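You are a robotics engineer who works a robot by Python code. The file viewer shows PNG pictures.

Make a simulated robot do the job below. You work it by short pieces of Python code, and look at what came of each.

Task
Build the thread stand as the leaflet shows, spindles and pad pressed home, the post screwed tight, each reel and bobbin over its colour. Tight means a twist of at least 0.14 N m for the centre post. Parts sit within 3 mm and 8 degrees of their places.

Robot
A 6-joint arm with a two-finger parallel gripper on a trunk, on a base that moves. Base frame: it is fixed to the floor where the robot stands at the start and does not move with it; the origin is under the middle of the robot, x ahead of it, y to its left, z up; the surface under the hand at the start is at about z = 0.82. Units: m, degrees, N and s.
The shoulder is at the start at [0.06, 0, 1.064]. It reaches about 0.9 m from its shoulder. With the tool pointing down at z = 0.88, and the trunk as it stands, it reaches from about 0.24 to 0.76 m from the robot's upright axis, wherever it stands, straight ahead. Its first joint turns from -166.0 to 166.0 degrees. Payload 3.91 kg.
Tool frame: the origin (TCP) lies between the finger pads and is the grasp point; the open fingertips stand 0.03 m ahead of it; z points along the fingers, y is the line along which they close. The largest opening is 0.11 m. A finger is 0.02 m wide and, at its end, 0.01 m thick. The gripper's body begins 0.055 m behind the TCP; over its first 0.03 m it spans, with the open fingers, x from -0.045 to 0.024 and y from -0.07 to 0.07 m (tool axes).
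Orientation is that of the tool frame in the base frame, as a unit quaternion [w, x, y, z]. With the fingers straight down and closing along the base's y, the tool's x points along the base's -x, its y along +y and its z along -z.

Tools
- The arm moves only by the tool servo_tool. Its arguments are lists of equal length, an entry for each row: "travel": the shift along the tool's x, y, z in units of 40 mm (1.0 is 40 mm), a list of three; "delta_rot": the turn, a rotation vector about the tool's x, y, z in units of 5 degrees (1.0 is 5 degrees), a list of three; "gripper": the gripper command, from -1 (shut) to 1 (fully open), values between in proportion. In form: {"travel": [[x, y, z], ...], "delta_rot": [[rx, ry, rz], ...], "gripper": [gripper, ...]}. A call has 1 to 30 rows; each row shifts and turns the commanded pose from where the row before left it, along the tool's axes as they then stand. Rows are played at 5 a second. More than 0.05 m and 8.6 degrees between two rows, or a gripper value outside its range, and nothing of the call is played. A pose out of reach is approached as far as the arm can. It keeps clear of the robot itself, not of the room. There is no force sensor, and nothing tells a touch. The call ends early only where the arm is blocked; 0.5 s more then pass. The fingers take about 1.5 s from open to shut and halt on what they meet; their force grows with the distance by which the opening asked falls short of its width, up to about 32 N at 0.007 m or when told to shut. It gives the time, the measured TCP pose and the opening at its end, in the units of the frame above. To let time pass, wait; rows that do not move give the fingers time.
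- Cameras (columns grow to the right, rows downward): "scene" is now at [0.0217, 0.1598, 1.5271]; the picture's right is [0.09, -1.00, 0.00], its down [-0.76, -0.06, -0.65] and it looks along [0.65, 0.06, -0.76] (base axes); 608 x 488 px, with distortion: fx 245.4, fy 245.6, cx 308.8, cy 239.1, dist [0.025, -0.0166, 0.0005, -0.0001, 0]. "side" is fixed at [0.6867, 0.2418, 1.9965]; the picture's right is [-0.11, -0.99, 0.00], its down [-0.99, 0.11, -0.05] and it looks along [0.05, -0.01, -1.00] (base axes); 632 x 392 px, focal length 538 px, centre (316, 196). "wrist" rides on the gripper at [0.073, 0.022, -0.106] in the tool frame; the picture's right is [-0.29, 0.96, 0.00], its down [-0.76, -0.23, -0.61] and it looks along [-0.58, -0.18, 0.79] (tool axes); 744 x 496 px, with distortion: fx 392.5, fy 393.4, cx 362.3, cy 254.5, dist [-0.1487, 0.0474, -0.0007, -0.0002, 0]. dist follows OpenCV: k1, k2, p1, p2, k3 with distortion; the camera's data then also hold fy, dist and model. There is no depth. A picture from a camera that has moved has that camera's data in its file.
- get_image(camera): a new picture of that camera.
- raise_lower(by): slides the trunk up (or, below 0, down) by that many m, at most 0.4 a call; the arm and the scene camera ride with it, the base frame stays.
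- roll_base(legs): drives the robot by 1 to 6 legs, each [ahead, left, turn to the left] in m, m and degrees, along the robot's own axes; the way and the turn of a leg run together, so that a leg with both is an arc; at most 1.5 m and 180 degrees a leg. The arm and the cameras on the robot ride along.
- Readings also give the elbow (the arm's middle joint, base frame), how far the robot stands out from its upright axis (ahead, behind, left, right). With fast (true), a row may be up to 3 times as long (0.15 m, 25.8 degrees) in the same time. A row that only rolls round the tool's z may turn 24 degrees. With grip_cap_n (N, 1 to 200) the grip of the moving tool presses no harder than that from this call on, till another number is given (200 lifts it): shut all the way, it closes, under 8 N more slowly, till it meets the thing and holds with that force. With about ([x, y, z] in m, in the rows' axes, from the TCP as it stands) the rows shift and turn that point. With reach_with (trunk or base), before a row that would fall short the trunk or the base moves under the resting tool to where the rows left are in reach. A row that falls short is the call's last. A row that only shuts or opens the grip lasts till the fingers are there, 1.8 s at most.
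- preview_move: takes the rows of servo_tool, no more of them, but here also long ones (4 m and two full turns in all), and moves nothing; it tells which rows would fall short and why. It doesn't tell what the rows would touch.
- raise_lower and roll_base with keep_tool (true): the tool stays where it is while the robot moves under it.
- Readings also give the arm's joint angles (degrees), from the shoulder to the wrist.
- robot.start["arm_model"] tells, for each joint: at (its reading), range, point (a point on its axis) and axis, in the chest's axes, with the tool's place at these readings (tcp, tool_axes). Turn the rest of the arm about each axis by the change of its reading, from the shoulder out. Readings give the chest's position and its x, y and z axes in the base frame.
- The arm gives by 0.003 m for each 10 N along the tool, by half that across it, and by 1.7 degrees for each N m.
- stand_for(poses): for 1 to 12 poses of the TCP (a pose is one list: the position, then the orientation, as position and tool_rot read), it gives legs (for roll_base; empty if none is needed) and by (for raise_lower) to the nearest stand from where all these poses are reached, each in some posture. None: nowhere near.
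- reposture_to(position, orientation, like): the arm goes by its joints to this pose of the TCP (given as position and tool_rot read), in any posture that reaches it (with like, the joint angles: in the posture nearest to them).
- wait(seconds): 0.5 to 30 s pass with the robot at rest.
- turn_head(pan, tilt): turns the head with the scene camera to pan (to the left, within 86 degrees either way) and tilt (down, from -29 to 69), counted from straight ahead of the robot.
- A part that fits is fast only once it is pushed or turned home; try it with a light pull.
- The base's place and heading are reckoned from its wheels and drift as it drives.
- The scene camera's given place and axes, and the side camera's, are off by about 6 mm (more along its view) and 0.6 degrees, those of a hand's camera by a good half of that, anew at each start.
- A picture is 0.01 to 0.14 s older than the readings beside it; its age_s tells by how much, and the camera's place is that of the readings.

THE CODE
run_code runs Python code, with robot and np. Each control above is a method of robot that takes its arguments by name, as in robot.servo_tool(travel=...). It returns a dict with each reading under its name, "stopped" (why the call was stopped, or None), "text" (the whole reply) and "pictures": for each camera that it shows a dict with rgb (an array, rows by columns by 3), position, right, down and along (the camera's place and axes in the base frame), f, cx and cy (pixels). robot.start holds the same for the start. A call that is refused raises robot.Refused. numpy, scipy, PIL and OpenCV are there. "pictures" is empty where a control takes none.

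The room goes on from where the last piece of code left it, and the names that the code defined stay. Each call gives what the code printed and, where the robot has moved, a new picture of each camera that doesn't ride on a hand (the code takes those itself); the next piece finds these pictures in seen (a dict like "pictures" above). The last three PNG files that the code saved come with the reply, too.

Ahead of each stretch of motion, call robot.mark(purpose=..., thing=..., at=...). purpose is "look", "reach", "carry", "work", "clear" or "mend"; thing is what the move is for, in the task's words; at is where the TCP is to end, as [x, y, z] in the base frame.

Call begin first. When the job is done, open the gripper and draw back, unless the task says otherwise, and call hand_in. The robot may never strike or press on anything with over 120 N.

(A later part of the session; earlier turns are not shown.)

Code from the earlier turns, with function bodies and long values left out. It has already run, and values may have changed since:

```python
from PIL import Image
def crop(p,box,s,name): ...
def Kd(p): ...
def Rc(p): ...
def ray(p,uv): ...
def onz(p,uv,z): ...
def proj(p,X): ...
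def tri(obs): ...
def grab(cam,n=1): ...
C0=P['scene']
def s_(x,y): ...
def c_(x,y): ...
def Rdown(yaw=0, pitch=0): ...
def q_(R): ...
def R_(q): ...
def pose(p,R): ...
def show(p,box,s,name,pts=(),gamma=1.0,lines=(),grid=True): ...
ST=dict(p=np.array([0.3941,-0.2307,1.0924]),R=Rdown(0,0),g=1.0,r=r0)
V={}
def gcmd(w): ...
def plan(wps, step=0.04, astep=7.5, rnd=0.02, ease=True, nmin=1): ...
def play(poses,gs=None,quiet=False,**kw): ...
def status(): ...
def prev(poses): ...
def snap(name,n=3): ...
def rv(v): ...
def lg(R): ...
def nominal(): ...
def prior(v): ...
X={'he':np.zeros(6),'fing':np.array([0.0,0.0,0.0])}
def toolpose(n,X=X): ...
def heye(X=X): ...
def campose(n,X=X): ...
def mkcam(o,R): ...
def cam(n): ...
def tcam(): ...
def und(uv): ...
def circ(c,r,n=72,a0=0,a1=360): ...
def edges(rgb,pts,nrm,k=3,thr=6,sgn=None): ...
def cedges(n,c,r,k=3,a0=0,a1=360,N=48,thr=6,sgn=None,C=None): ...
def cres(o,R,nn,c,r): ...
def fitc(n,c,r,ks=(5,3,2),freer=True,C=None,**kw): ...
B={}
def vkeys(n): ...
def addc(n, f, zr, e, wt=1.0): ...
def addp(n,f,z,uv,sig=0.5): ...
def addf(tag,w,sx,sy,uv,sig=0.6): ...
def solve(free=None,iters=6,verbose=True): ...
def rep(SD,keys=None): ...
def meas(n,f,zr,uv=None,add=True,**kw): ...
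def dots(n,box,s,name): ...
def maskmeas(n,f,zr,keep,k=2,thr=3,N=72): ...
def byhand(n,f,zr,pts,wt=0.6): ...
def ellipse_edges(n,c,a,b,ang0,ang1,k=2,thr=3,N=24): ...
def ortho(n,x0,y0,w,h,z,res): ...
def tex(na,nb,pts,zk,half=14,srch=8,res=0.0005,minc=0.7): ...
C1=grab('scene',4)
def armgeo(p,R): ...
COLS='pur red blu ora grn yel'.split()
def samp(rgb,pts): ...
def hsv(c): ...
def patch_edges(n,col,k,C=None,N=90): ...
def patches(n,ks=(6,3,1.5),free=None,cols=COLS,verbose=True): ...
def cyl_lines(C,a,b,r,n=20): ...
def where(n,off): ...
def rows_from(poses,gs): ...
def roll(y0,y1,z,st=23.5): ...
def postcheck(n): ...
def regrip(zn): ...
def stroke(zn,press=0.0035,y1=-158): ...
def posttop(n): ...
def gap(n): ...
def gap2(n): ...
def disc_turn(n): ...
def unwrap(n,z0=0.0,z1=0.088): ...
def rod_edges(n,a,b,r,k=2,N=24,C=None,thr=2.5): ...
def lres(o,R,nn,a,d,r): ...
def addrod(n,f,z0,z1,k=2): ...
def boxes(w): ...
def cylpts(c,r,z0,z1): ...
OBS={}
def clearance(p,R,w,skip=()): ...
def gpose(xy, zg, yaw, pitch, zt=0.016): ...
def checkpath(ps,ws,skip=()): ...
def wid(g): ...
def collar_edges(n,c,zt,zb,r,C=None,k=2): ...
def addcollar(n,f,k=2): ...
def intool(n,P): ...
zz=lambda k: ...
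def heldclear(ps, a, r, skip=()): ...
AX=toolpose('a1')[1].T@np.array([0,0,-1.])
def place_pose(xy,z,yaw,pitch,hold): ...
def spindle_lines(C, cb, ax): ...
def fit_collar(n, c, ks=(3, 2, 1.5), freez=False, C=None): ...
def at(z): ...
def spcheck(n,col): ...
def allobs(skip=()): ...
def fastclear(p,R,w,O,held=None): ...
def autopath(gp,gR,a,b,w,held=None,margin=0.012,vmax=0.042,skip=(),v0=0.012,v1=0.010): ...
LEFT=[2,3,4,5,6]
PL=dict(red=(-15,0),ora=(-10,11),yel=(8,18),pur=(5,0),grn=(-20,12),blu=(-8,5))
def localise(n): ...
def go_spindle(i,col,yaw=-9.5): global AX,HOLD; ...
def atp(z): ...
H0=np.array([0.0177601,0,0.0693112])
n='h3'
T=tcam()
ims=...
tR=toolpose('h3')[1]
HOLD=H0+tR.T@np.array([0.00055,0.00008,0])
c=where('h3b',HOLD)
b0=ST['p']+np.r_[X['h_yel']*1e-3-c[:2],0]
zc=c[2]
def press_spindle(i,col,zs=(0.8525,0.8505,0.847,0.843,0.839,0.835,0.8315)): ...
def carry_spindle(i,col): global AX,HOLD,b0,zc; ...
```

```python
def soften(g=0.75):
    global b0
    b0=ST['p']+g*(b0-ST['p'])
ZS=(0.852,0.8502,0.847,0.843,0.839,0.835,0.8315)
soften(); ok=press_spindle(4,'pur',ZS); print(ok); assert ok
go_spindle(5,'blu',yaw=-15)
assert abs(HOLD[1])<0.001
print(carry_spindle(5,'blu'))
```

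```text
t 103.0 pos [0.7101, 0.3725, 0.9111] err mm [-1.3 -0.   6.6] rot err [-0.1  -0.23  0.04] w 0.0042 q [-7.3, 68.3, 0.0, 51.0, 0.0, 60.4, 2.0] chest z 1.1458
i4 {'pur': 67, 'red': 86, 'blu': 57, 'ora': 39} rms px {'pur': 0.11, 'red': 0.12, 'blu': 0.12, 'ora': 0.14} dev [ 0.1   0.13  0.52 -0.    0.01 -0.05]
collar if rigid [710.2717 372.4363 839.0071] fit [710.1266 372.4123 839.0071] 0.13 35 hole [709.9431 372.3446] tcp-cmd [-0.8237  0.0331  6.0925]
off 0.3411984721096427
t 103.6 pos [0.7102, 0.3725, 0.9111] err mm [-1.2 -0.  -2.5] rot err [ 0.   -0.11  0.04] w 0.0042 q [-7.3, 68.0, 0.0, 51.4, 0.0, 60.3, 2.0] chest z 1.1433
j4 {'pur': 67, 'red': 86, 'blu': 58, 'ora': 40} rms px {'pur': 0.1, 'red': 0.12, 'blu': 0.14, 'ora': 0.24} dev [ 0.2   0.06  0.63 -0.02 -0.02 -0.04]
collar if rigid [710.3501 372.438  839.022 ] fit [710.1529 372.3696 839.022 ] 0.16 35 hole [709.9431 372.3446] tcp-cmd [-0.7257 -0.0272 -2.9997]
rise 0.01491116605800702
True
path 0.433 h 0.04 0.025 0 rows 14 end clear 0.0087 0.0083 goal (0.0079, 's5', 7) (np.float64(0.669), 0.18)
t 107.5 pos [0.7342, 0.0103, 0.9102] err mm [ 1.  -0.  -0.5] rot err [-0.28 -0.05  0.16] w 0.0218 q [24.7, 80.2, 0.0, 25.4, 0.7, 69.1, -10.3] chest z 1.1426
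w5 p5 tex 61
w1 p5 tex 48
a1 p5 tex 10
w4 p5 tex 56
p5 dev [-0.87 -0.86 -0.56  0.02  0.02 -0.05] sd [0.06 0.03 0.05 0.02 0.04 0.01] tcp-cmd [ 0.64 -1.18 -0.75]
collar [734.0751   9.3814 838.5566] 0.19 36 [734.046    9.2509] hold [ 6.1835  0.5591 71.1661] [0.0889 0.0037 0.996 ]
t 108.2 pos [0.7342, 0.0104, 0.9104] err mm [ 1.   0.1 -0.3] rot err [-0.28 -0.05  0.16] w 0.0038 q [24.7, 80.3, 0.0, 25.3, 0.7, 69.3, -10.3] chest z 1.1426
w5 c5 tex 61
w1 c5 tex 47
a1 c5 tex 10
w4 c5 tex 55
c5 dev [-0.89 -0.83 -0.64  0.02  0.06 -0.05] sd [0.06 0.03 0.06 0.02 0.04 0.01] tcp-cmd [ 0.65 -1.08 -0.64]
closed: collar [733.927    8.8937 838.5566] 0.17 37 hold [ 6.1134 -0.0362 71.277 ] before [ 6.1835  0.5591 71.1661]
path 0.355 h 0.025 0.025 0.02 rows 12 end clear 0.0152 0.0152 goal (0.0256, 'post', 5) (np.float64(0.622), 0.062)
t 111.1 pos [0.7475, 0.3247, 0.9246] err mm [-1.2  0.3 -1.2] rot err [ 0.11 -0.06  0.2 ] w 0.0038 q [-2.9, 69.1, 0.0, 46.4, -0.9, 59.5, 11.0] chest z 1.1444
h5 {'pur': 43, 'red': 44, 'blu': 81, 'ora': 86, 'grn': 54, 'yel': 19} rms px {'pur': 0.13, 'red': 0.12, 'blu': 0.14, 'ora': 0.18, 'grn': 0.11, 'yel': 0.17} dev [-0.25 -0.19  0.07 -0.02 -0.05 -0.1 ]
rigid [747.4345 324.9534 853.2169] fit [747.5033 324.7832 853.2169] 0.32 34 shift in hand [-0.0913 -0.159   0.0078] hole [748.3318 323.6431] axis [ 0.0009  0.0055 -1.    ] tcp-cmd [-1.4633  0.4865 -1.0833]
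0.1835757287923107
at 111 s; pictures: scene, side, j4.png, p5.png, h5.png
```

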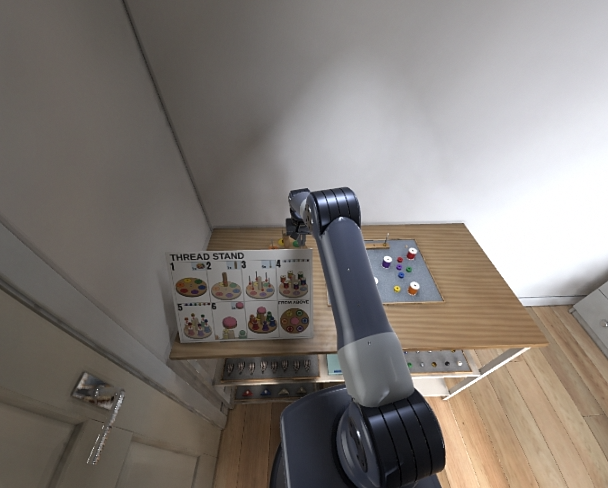

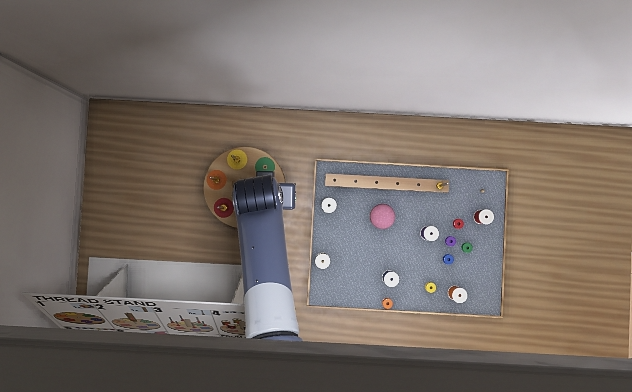

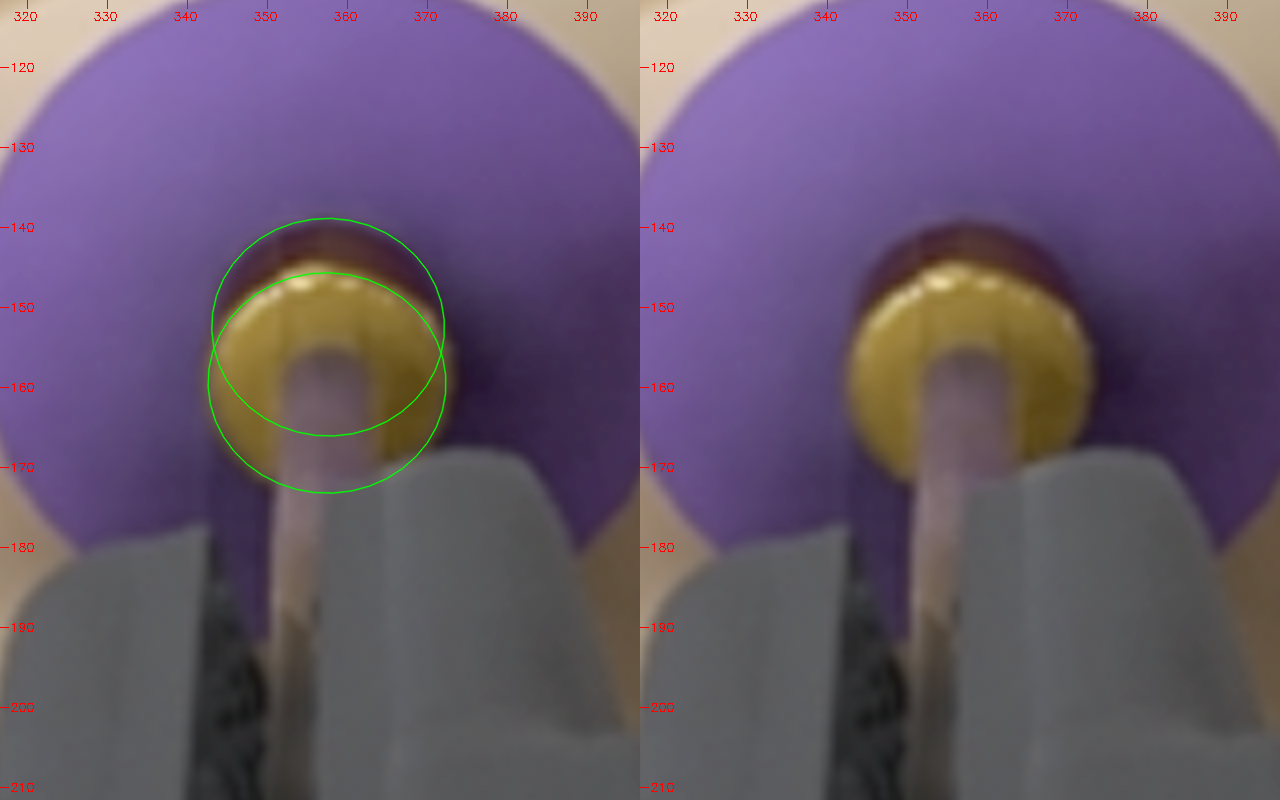

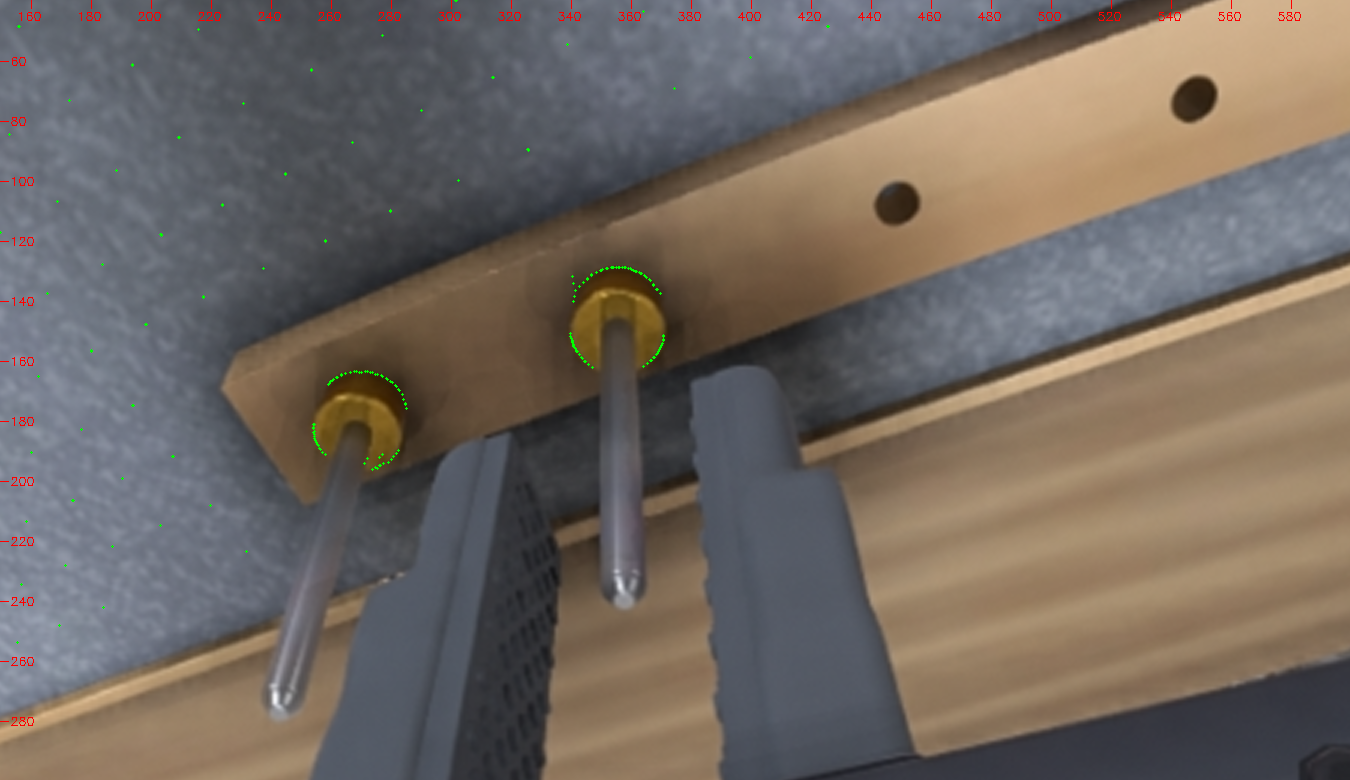

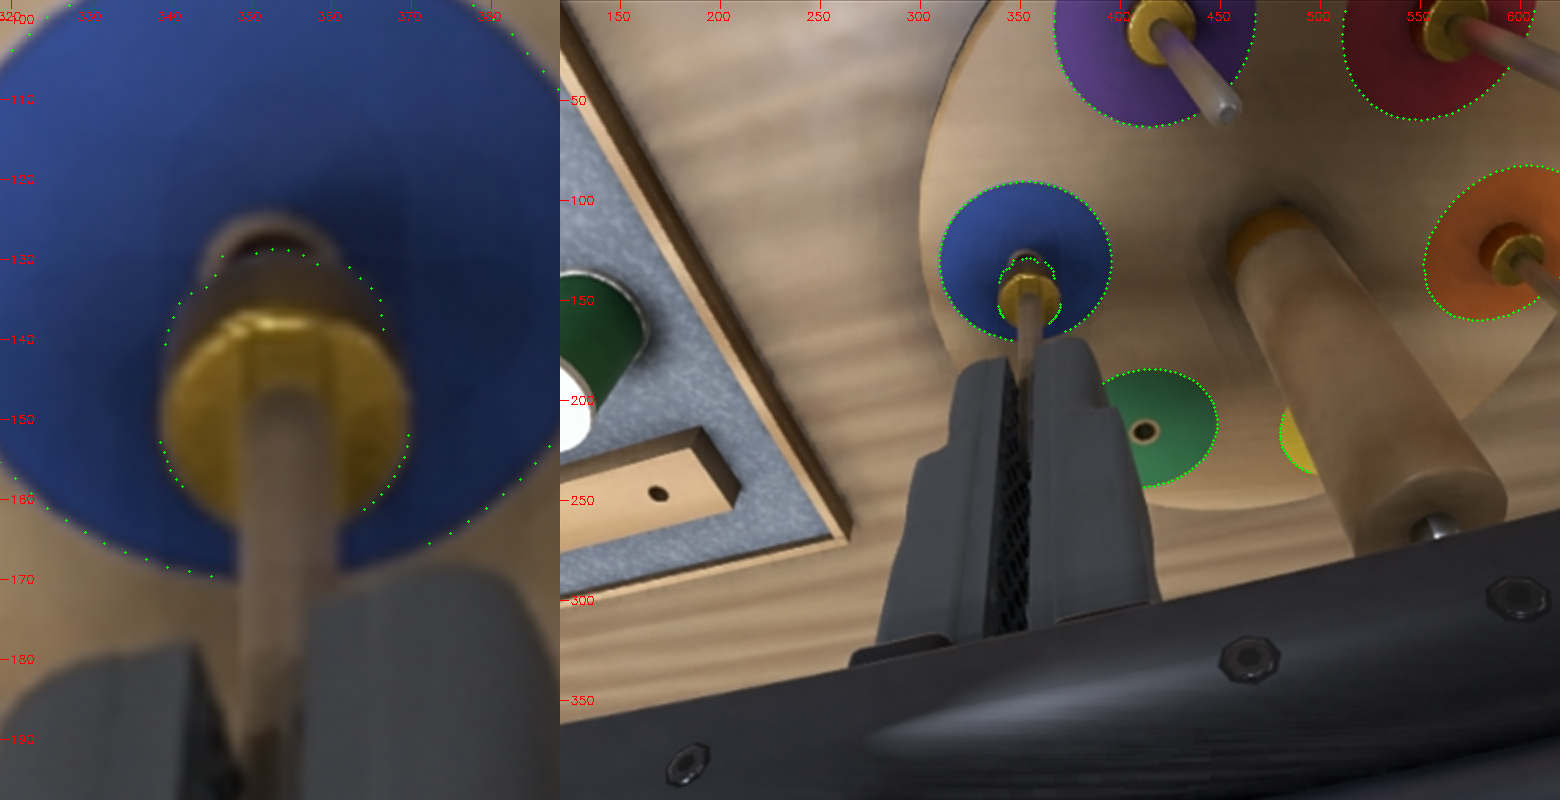

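```python
OFFT=np.array([0.0001,-0.001,-0.0006]); OFFD=np.array([-0.001,0.0002,-0.0012])
def place_pose(xy,z,yaw,pitch,hold): R=Rdown(yaw,pitch); return np.r_[xy,z]-R@hold-OFFD,R
OFF=OFFT
soften(0.8); ok=press_spindle(5,'blu',ZS); print(ok); assert ok
go_spindle(6,'grn',yaw=-22)
assert abs(HOLD[1])<0.001
print(carry_spindle(6,'grn'))
```

```text
t 112.6 pos [0.7492, 0.3246, 0.9121] err mm [-0.5  1.3  8. ] rot err [0.11 0.05 0.2 ] w 0.0043 q [-2.8, 71.1, 0.0, 45.1, -1.0, 58.9, 10.9] chest z 1.1446
i5 {'pur': 45, 'red': 46, 'blu': 73, 'ora': 86, 'grn': 52, 'yel': 21} rms px {'pur': 0.12, 'red': 0.11, 'blu': 0.13, 'ora': 0.18, 'grn': 0.09, 'yel': 0.16} dev [-1.14 -0.61 -0.28 -0.06  0.01 -0.08]
collar if rigid [748.595  323.6813 838.9331] fit [748.7297 323.6202 838.9331] 0.13 35 hole [748.3318 323.6431] tcp-cmd [-1.2168  0.3769  6.35  ]
off 0.26591555829328584
t 113.3 pos [0.7492, 0.3245, 0.9121] err mm [-0.2  1.1 -1.1] rot err [0.01 0.17 0.08] w 0.0043 q [-2.7, 70.8, 0.0, 45.6, -0.9, 58.7, 10.9] chest z 1.144
j5 {'pur': 45, 'red': 46, 'blu': 73, 'ora': 86, 'grn': 52, 'yel': 21} rms px {'pur': 0.13, 'red': 0.12, 'blu': 0.13, 'ora': 0.19, 'grn': 0.1, 'yel': 0.17} dev [-1.06 -0.47 -0.22 -0.02 -0.04 -0.03]
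collar if rigid [748.6284 323.6625 838.9602] fit [748.7254 323.6286 838.9602] 0.15 35 hole [748.3318 323.6431] tcp-cmd [-0.8344  0.31   -2.6559]
rise 0.027111886351738335
True
path 0.428 h 0.04 0.025 0 rows 14 end clear 0.0085 0.0081 goal (0.0077, 's6', 7) (np.float64(0.655), 0.208)
t 117.5 pos [0.7239, -0.0336, 0.9089] err mm [ 0.7 -0.8 -1.4] rot err [-0.01  0.08  0.21] w 0.0223 q [28.6, 77.7, 0.0, 31.8, 1.7, 58.6, -7.8] chest z 1.1434
w5 p6 tex 40
w1 p6 tex 28
a1 p6 tex 0
w4 p6 tex 34
p6 dev [-0.18 -0.47 -0.17 -0.06 -0.03  0.  ] sd [0.05 0.04 0.07 0.04 0.03 0.01] tcp-cmd [ 0.46 -2.14 -1.84]
collar [726.4342 -35.0493 838.5566] 0.16 39 [726.4004 -35.0767] hold [11.9365  0.9728 68.8737] [0.2072 0.0003 0.9783]
t 118.2 pos [0.7238, -0.0331, 0.9092] err mm [ 0.6 -0.3 -1.1] rot err [-0.01  0.08  0.21] w 0.0041 q [28.5, 77.6, 0.0, 31.8, 1.7, 58.7, -7.8] chest z 1.1434
w5 c6 tex 41
w1 c6 tex 28
a1 c6 tex 0
w4 c6 tex 35
c6 dev [-0.33 -0.47 -0.18  0.02 -0.01  0.03] sd [0.06 0.04 0.08 0.04 0.03 0.01] tcp-cmd [ 0.24 -1.62 -1.53]
closed: collar [726.1862 -35.6855 838.5566] 0.13 38 hold [11.5047 -0.1981 69.2759] before [11.9365  0.9728 68.8737]
path 0.413 h 0.025 0.025 0 rows 14 end clear 0.0152 0.0152 goal (0.0251, 'post', 5) (np.float64(0.66), 0.047)
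t 121.4 pos [0.8081, 0.3344, 0.9238] err mm [ 0.4  1.  -1.1] rot err [-0.03 -0.24  0.08] w 0.0041 q [-4.5, 76.8, 0.0, 30.9, -5.6, 61.1, 26.4] chest z 1.1443
h6 {'blu': 52, 'grn': 61, 'yel': 34} rms px {'blu': 0.11, 'grn': 0.26, 'yel': 0.11} dev [-0.88 -0.99 -0.35 -0.07  0.09 -0.01]
rigid [810.6265 332.1398 853.394 ] fit [810.2414 332.2553 853.394 ] 0.31 39 shift in hand [ 0.3924 -0.0231 -0.0847] hole [809.7011 332.5603] axis [ 0.0045 -0.003  -1.    ] tcp-cmd [-0.2677 -0.119  -1.3161]
0.4021190027871812
at 121 s; pictures: scene, side, j5.png, p6.png, h6.png
```

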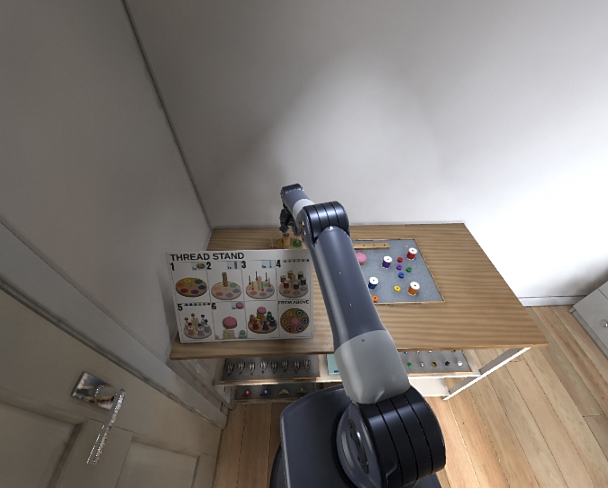

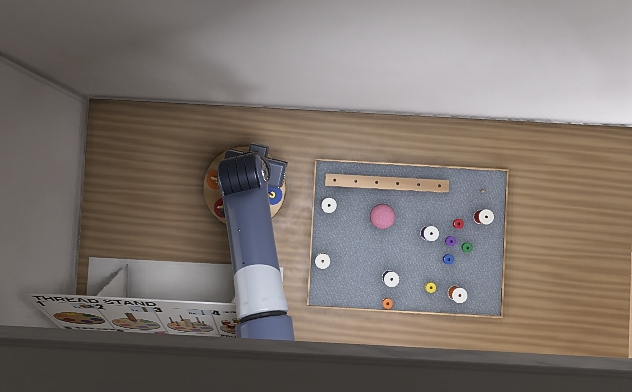

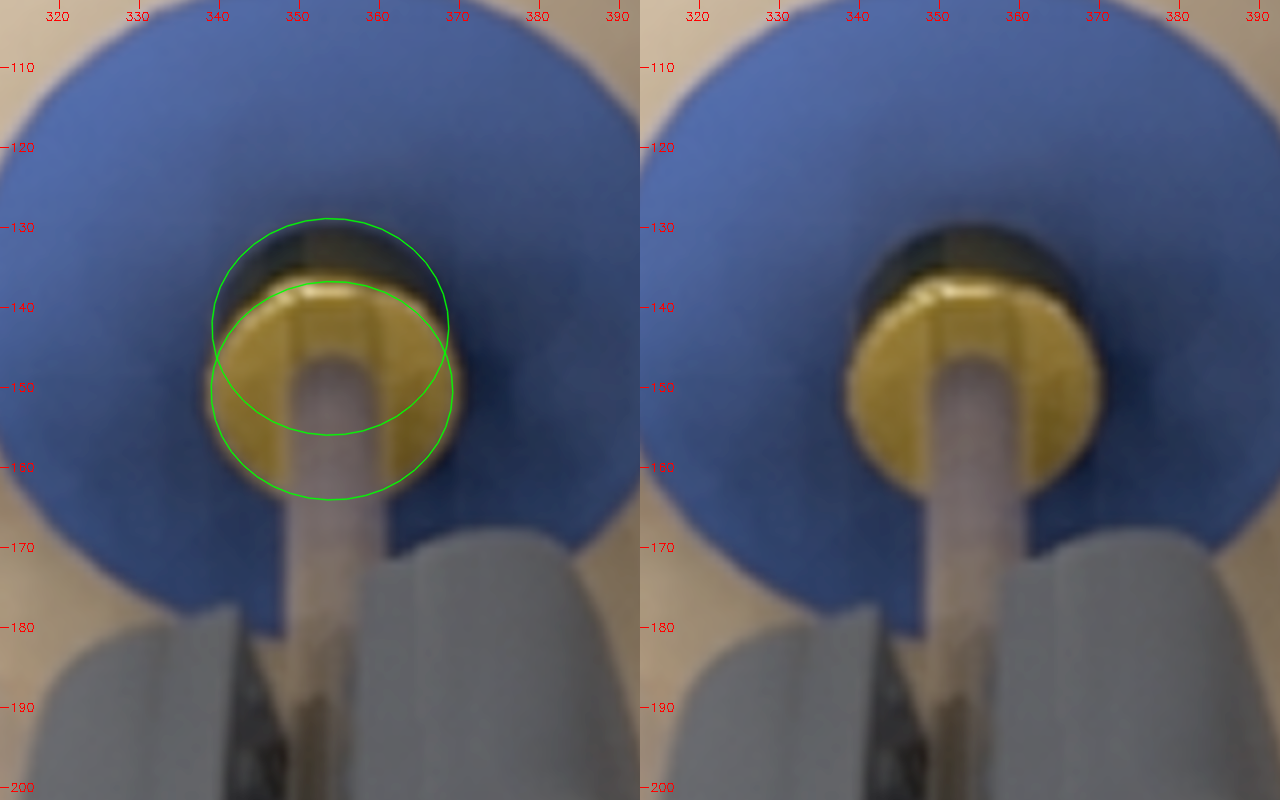

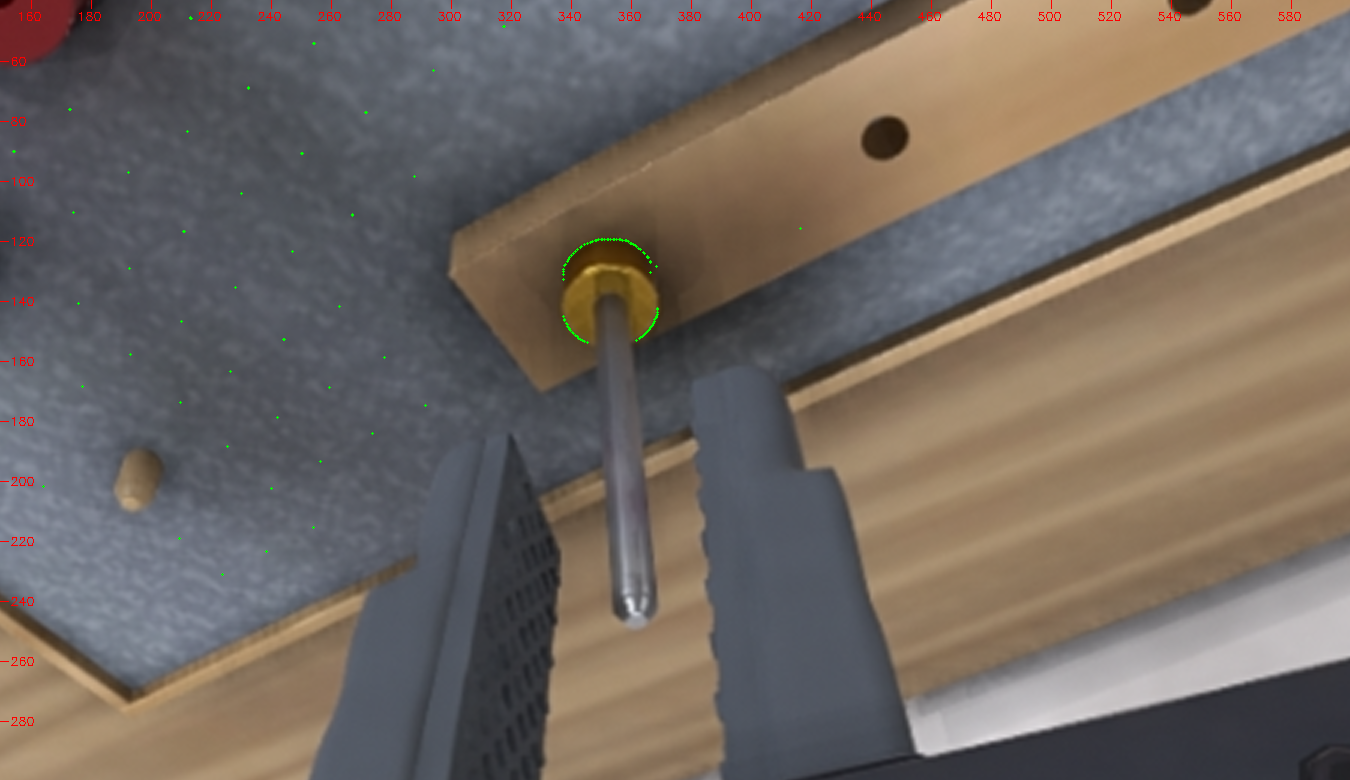

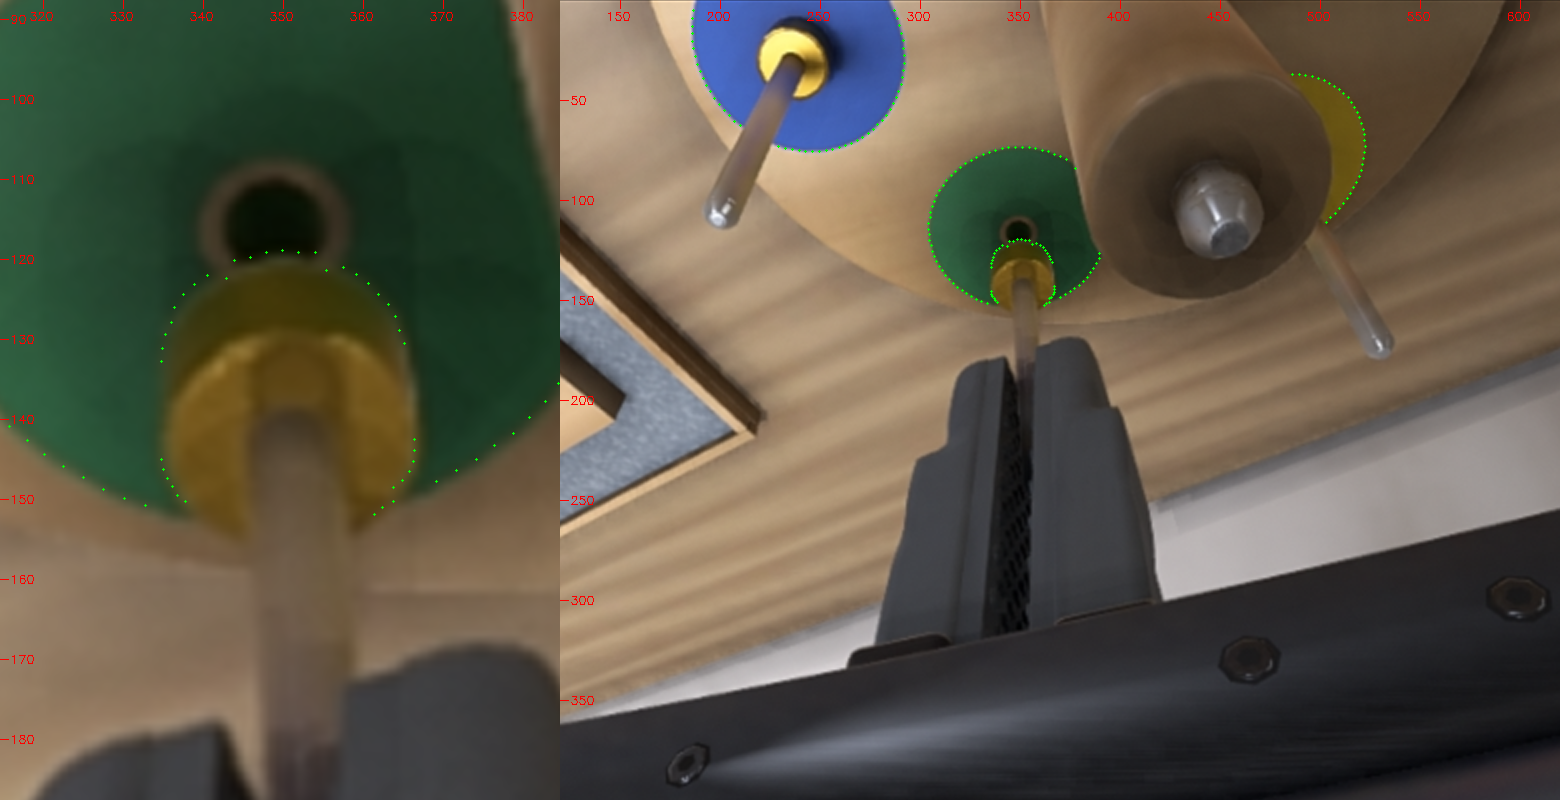

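```python
soften(0.8); ok=press_spindle(6,'grn',ZS); print(ok); assert ok
for n,f in [('a1','r_grn'),('w3','r_red'),('w4','r_red'),('w1','r_pur')]:
    c,r_,e,rms=fitc(n,np.r_[X[f],X['zr_reel'][0]]*1e-3,0.0033,ks=(2,1.5)); print(n,f,c*1e3,r_*1e3,rms,X[f])
for n,f in [('w1','b_grn'),('w1','b_red'),('w4','b_red')]:
    c,r_,e,rms=fitc(n,np.r_[X[f],X['zr_bob'][0]]*1e-3,0.0033,ks=(2,1.5)); print(n,f,c*1e3,r_*1e3,rms,X[f])
ims=[]
for n,col in [('h2','red'),('h3','ora'),('h4','red'),('h5','pur'),('h6','blu'),('h6','yel')]:
    C=cam(n); P_=np.r_[X['h_'+col]*1e-3,0.909]; u=proj(C,P_)
    ims.append(show(V[n],(u[0]-20,u[1]-28,u[0]+20,u[1]+14),10,None,lines=cyl_lines(C,P_-[0,0,0.003],P_-[0,0,0.02],0.0025)+[proj(C,circ(P_,0.0014))],grid=False)[:410,:390])
Image.fromarray(np.vstack([np.hstack(ims[:3]),np.hstack(ims[3:])])).save('a.png')
show(V['a2'],(15,245,125,345),9,'b.png',lines=[proj(cam('a2'),circ(np.r_[X['r_grn'],z]*1e-3,X['zr_reel'][1]*1e-3)) for z in(X['zr_reel'][0],X['z_floor'][0])])
show(V['w7'],(610,30,744,300),4,'c.png',lines=[proj(cam('w7'),circ(np.r_[X[f],z]*1e-3,X['zr_reel'][1]*1e-3)) for z in(X['zr_reel'][0],X['z_floor'][0]) for f in('r_grn','r_yel')])
```

```text
t 123.0 pos [0.8075, 0.3339, 0.9101] err mm [-0.4  0.4  7.1] rot err [-0.01 -0.13  0.07] w 0.0041 q [-4.6, 78.6, 0.0, 30.1, -5.6, 60.3, 26.6] chest z 1.1435
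i6 {'blu': 58, 'ora': 12, 'grn': 61, 'yel': 24} rms px {'blu': 0.13, 'ora': 0.16, 'grn': 0.15, 'yel': 0.15} dev [ 0.03 -0.26 -1.01 -0.06  0.05 -0.01]
collar if rigid [810.0934 332.4827 838.7491] fit [810.2451 332.0997 838.7491] 0.17 38 hole [809.7011 332.5603] tcp-cmd [-0.6686  0.0899  5.9367]
off 0.3998650295862575
t 123.7 pos [0.8074, 0.3339, 0.9101] err mm [ 0.2  0.2 -1.7] rot err [-0.15 -0.22  0.06] w 0.0041 q [-4.6, 78.0, 0.0, 31.0, -5.7, 59.9, 26.7] chest z 1.1434
j6 {'blu': 58, 'ora': 12, 'grn': 61, 'yel': 24} rms px {'blu': 0.14, 'ora': 0.13, 'grn': 0.26, 'yel': 0.14} dev [ 0.02 -0.21 -0.99 -0.03  0.04 -0.03]
collar if rigid [810.1311 332.4567 838.7684] fit [810.2626 332.1512 838.7684] 0.25 37 hole [809.7011 332.5603] tcp-cmd [-0.0176 -0.109  -2.8989]
rise 0.019260179973223934
True
a1 r_grn [711.7475 206.5159 867.3723] 3.2094359457634254 0.28769261555021775 [711.8302 206.4614]
w3 r_red [ 649.8624 -117.4508  867.3723] 3.1981035141337655 0.08381175512187236 [ 649.8037 -117.4018]
w4 r_red [ 649.9244 -117.3131  867.3723] 3.1498727634329793 0.06828320193168343 [ 649.8037 -117.4018]
w1 r_pur [628.8727   1.8231 867.3723] 3.074546326629213 0.09055100868646038 [628.6528   1.6513]
w1 b_grn [587.7913 -78.3946 837.8909] 3.2126839473989413 0.12969769024656383 [587.7352 -78.3988]
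w1 b_red [640.6496 -66.1305 837.8909] 3.064935899329321 0.08680873581804023 [640.5639 -66.2228]
w4 b_red [640.6562 -66.1822 837.8909] 3.313531524967465 0.07210200886066599 [640.5639 -66.2228]
at 124 s; pictures: scene, side, a.png, b.png, c.png
```

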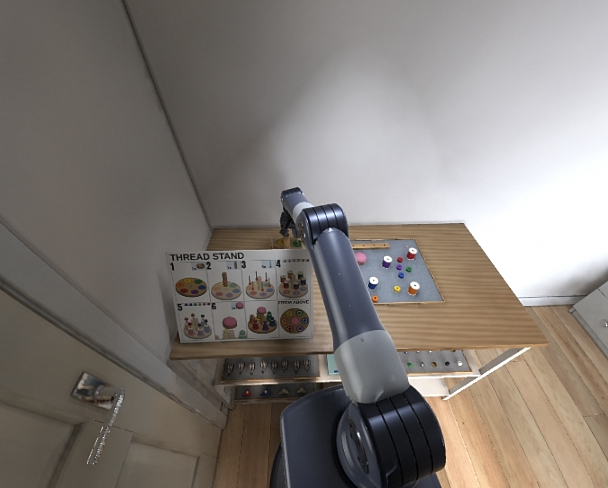

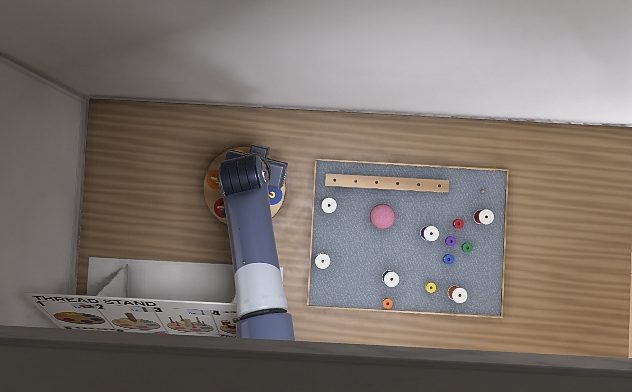

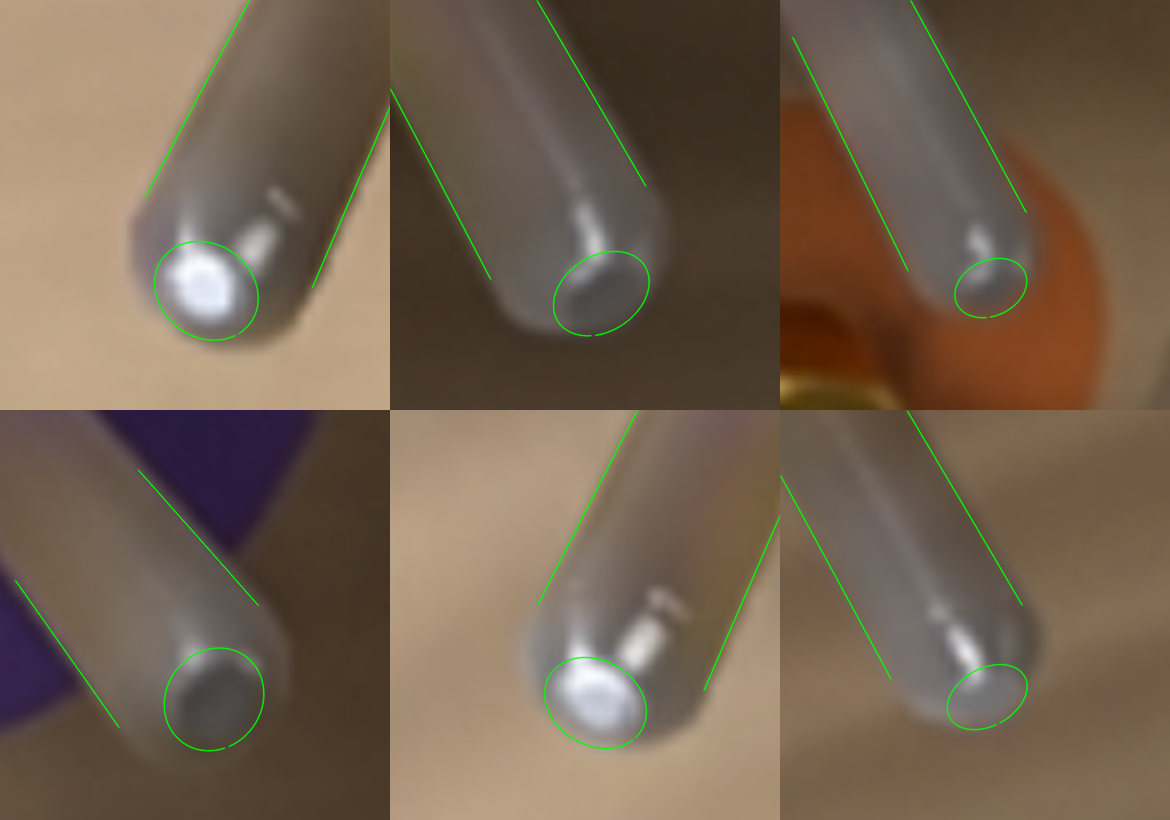

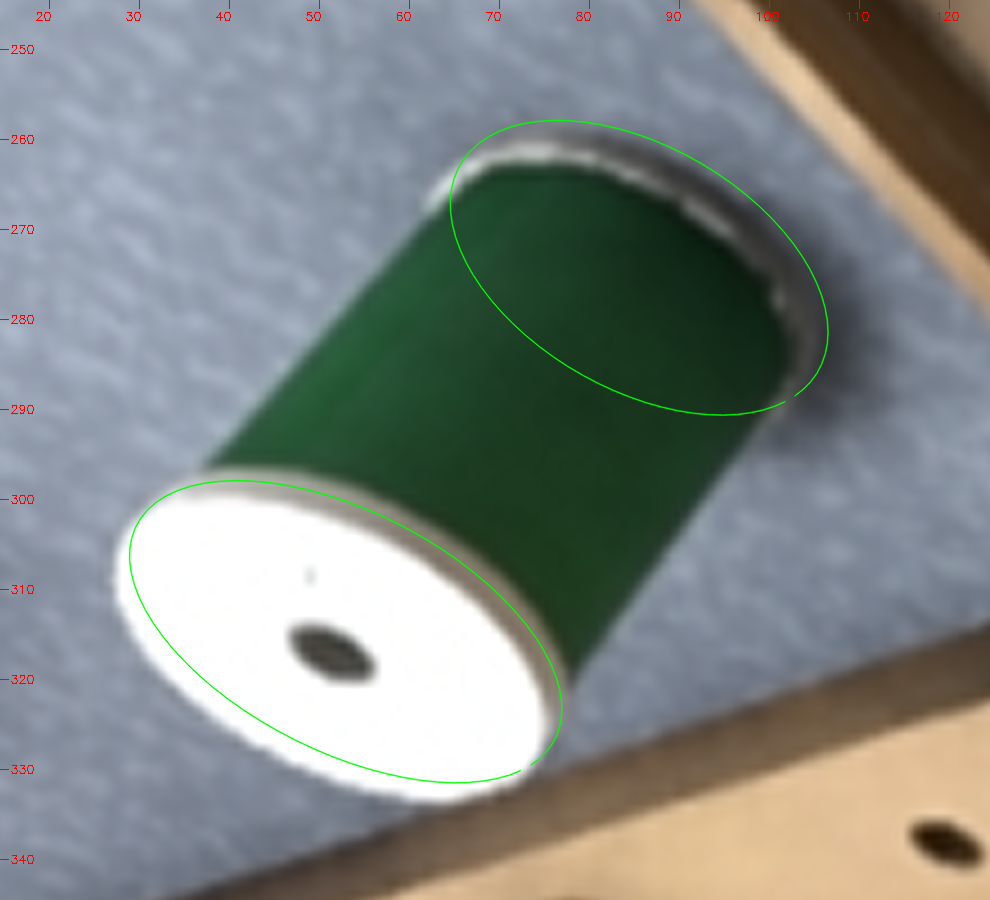

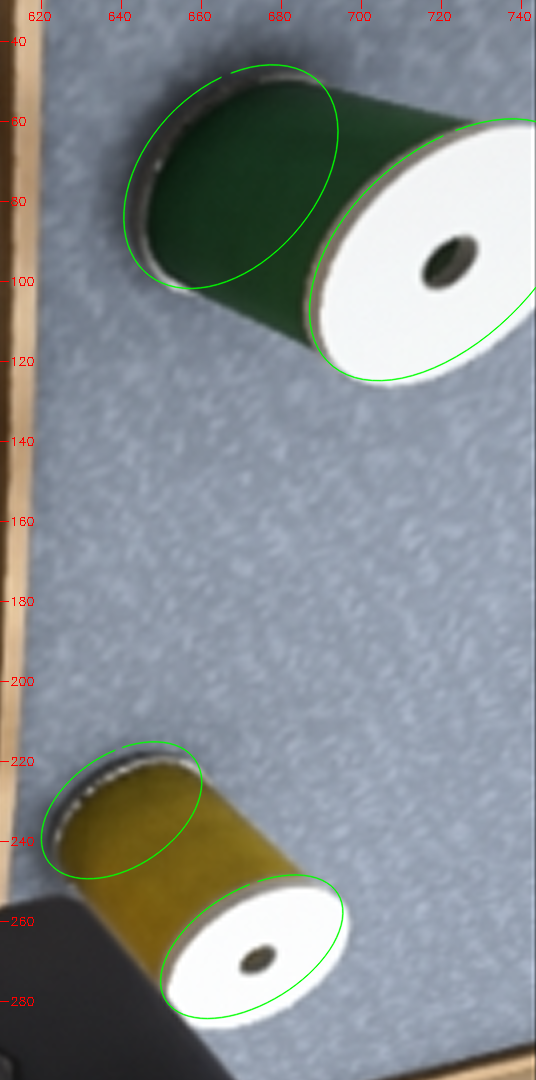

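```python
X['zr_rhole']=np.array([868.3,3.2]); X['zr_bhole']=np.array([838.,3.2]); ov={}
for k in [k for k in B if k.endswith('|zr_reel') or k.endswith('|zr_bob')]: del B[k]
B.pop('bobz',None)
def visible(n,P,r=25):
    C=cam(n)
    if ((P-C['position'])@Rc(C))[2]<0.04: return False
    d=(P-C['position'])@Rc(C)
    if abs(d[0]/d[2])>1.1 or abs(d[1]/d[2])>0.75: return False
    u=proj(C,P)
    if not(9<u[0]<735 and 9<u[1]): return False
    if u[1]>372-0.21*(u[0]-90)-12 and 60<u[0]<700: return False
    w=V[n]['w']; T=tcam(); o=T['position']; v=ray(T,u); ts=np.linspace(0.05,np.linalg.norm(P-C['position'])-0.003,80); q=o+np.outer(ts,v); bx=boxes(w)[4:]
    return np.linalg.norm(np.maximum(0,np.maximum(bx[None,:,:,0]-q[:,None,:],q[:,None,:]-bx[None,:,:,1])),axis=2).min()>0.003
def addhole(n,f,verbose=False,tol=2.0):
    zr='zr_rhole' if f[0]=='r' else 'zr_bhole'; P_=np.r_[X[f],X[zr][0]]*1e-3
    if not visible(n,P_): return False
    try: c,r_,e,rms=fitc(n,P_,0.0032,ks=(3,2,1.5),N=32,sgn=(1,1,1),thr=4)
    except Exception: return False
    good=len(e)>=24 and abs(r_-0.0032)<0.0004 and np.linalg.norm(c[:2]*1e3-X[f])<tol and rms<0.3
    if verbose: print(n,f,(c[:2]*1e3-X[f]).round(2),round(r_*1e3,2),len(e),round(rms,2),good)
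    if good: addc(n,f,zr,e); ov.setdefault(n,[]).append(e)
    return good
PARTS=['r_'+c for c in COLS]+['b_'+c for c in COLS]
for it in range(2):
    cnt={f:[n for n in ['w0','w1','w2','w3','w4','w5','w7','w8','a1','a2','a3','p2','p3','p4','p5','p6','h4','h5','w15','w16'] if addhole(n,f)] for f in PARTS}
    if it==0: SD=solve(['zr_rhole','zr_bhole']+PARTS)
print(cnt)
SD=solve(iters=4); rep(SD,['he','hex','zr_patch','z_floor','zr_rhole','zr_bhole']+[f for f in PARTS if f in SD])
ims=[]
for n in ('h2','h3','h6'):
    C=cam(n); hc=X['hex'][:2]*1e-3; u=proj(C,np.r_[hc,0.943])
    ims.append(show(V[n],(u[0]-45,u[1]-45,u[0]+45,u[1]+45),5.5,None,lines=[proj(C,circ(np.r_[hc,z],r_)) for z,r_ in[(0.939,0.0123),(0.939,0.004),(0.948,0.002)]],grid=False)[:480,:480])
Image.fromarray(np.hstack(ims)).save('a.png')
print(onz(C0,np.array([260.,286.5]),0.822),onz(C1,np.array([313.,337.5]),0.822))
```

```text
cost 227.8 worst [(7.6, 'p6|r_red|zr_rhole'), (5.6, 'w7|r_grn|zr_rhole'), (4.4, 'a2|r_grn|zr_rhole'), (4.2, 'h5|r_grn|zr_rhole'), (3.7, 'w1|r_red|zr_rhole'), (3.6, 'w2|r_red|zr_rhole')]
{'r_pur': ['w1'], 'r_red': ['w1', 'w2', 'w3', 'w4', 'p6'], 'r_blu': [], 'r_ora': ['w0'], 'r_grn': ['w5', 'w7', 'a2', 'a3', 'h4', 'h5'], 'r_yel': [], 'b_pur': ['w1'], 'b_red': ['w1', 'w4', 'p4', 'p5', 'p6'], 'b_blu': [], 'b_ora': [], 'b_grn': ['w1'], 'b_yel': ['w0']}
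cost 2180.6 worst [(29.0, 'tex|w4|c6'), (26.4, 'tex|w4|p6'), (7.1, 'w5|s2|zr_col'), (6.6, 'tex|w4|p2'), (6.5, 'tex|w1|c6'), (6.2, 'w5|s2|zr_colb')]
he [-1.43  1.54  1.14 -0.1  -0.09  0.07] +- [0.11 0.09 0.42 0.02 0.02 0.03]
hex [771.38 381.38  61.97   8.32] +- [0.1  0.09 0.05 0.04]
zr_patch [839.75  21.37] +- [0.44 0.01]
z_floor [827.78] +- [0.44]
zr_rhole [869.74   3.09] +- [0.44 0.01]
zr_bhole [839.26   3.18] +- [0.45 0.01]
r_pur [629.11   2.05] +- [0.22 0.22]
r_red [ 650.52 -116.31] +- [0.26 0.28]
r_ora [495.66 -40.83] +- [0.29 0.32]
r_grn [711.96 206.63] +- [0.13 0.13]
b_pur [606.24 -44.26] +- [0.24 0.25]
b_red [641.35 -65.31] +- [0.23 0.25]
b_grn [588.6  -77.57] +- [0.26 0.27]
b_yel [513.69  10.26] +- [0.27 0.29]
[0.4093 0.3518 0.822 ] [0.4036 0.3477 0.822 ]
at 124 s; pictures: a.png
```

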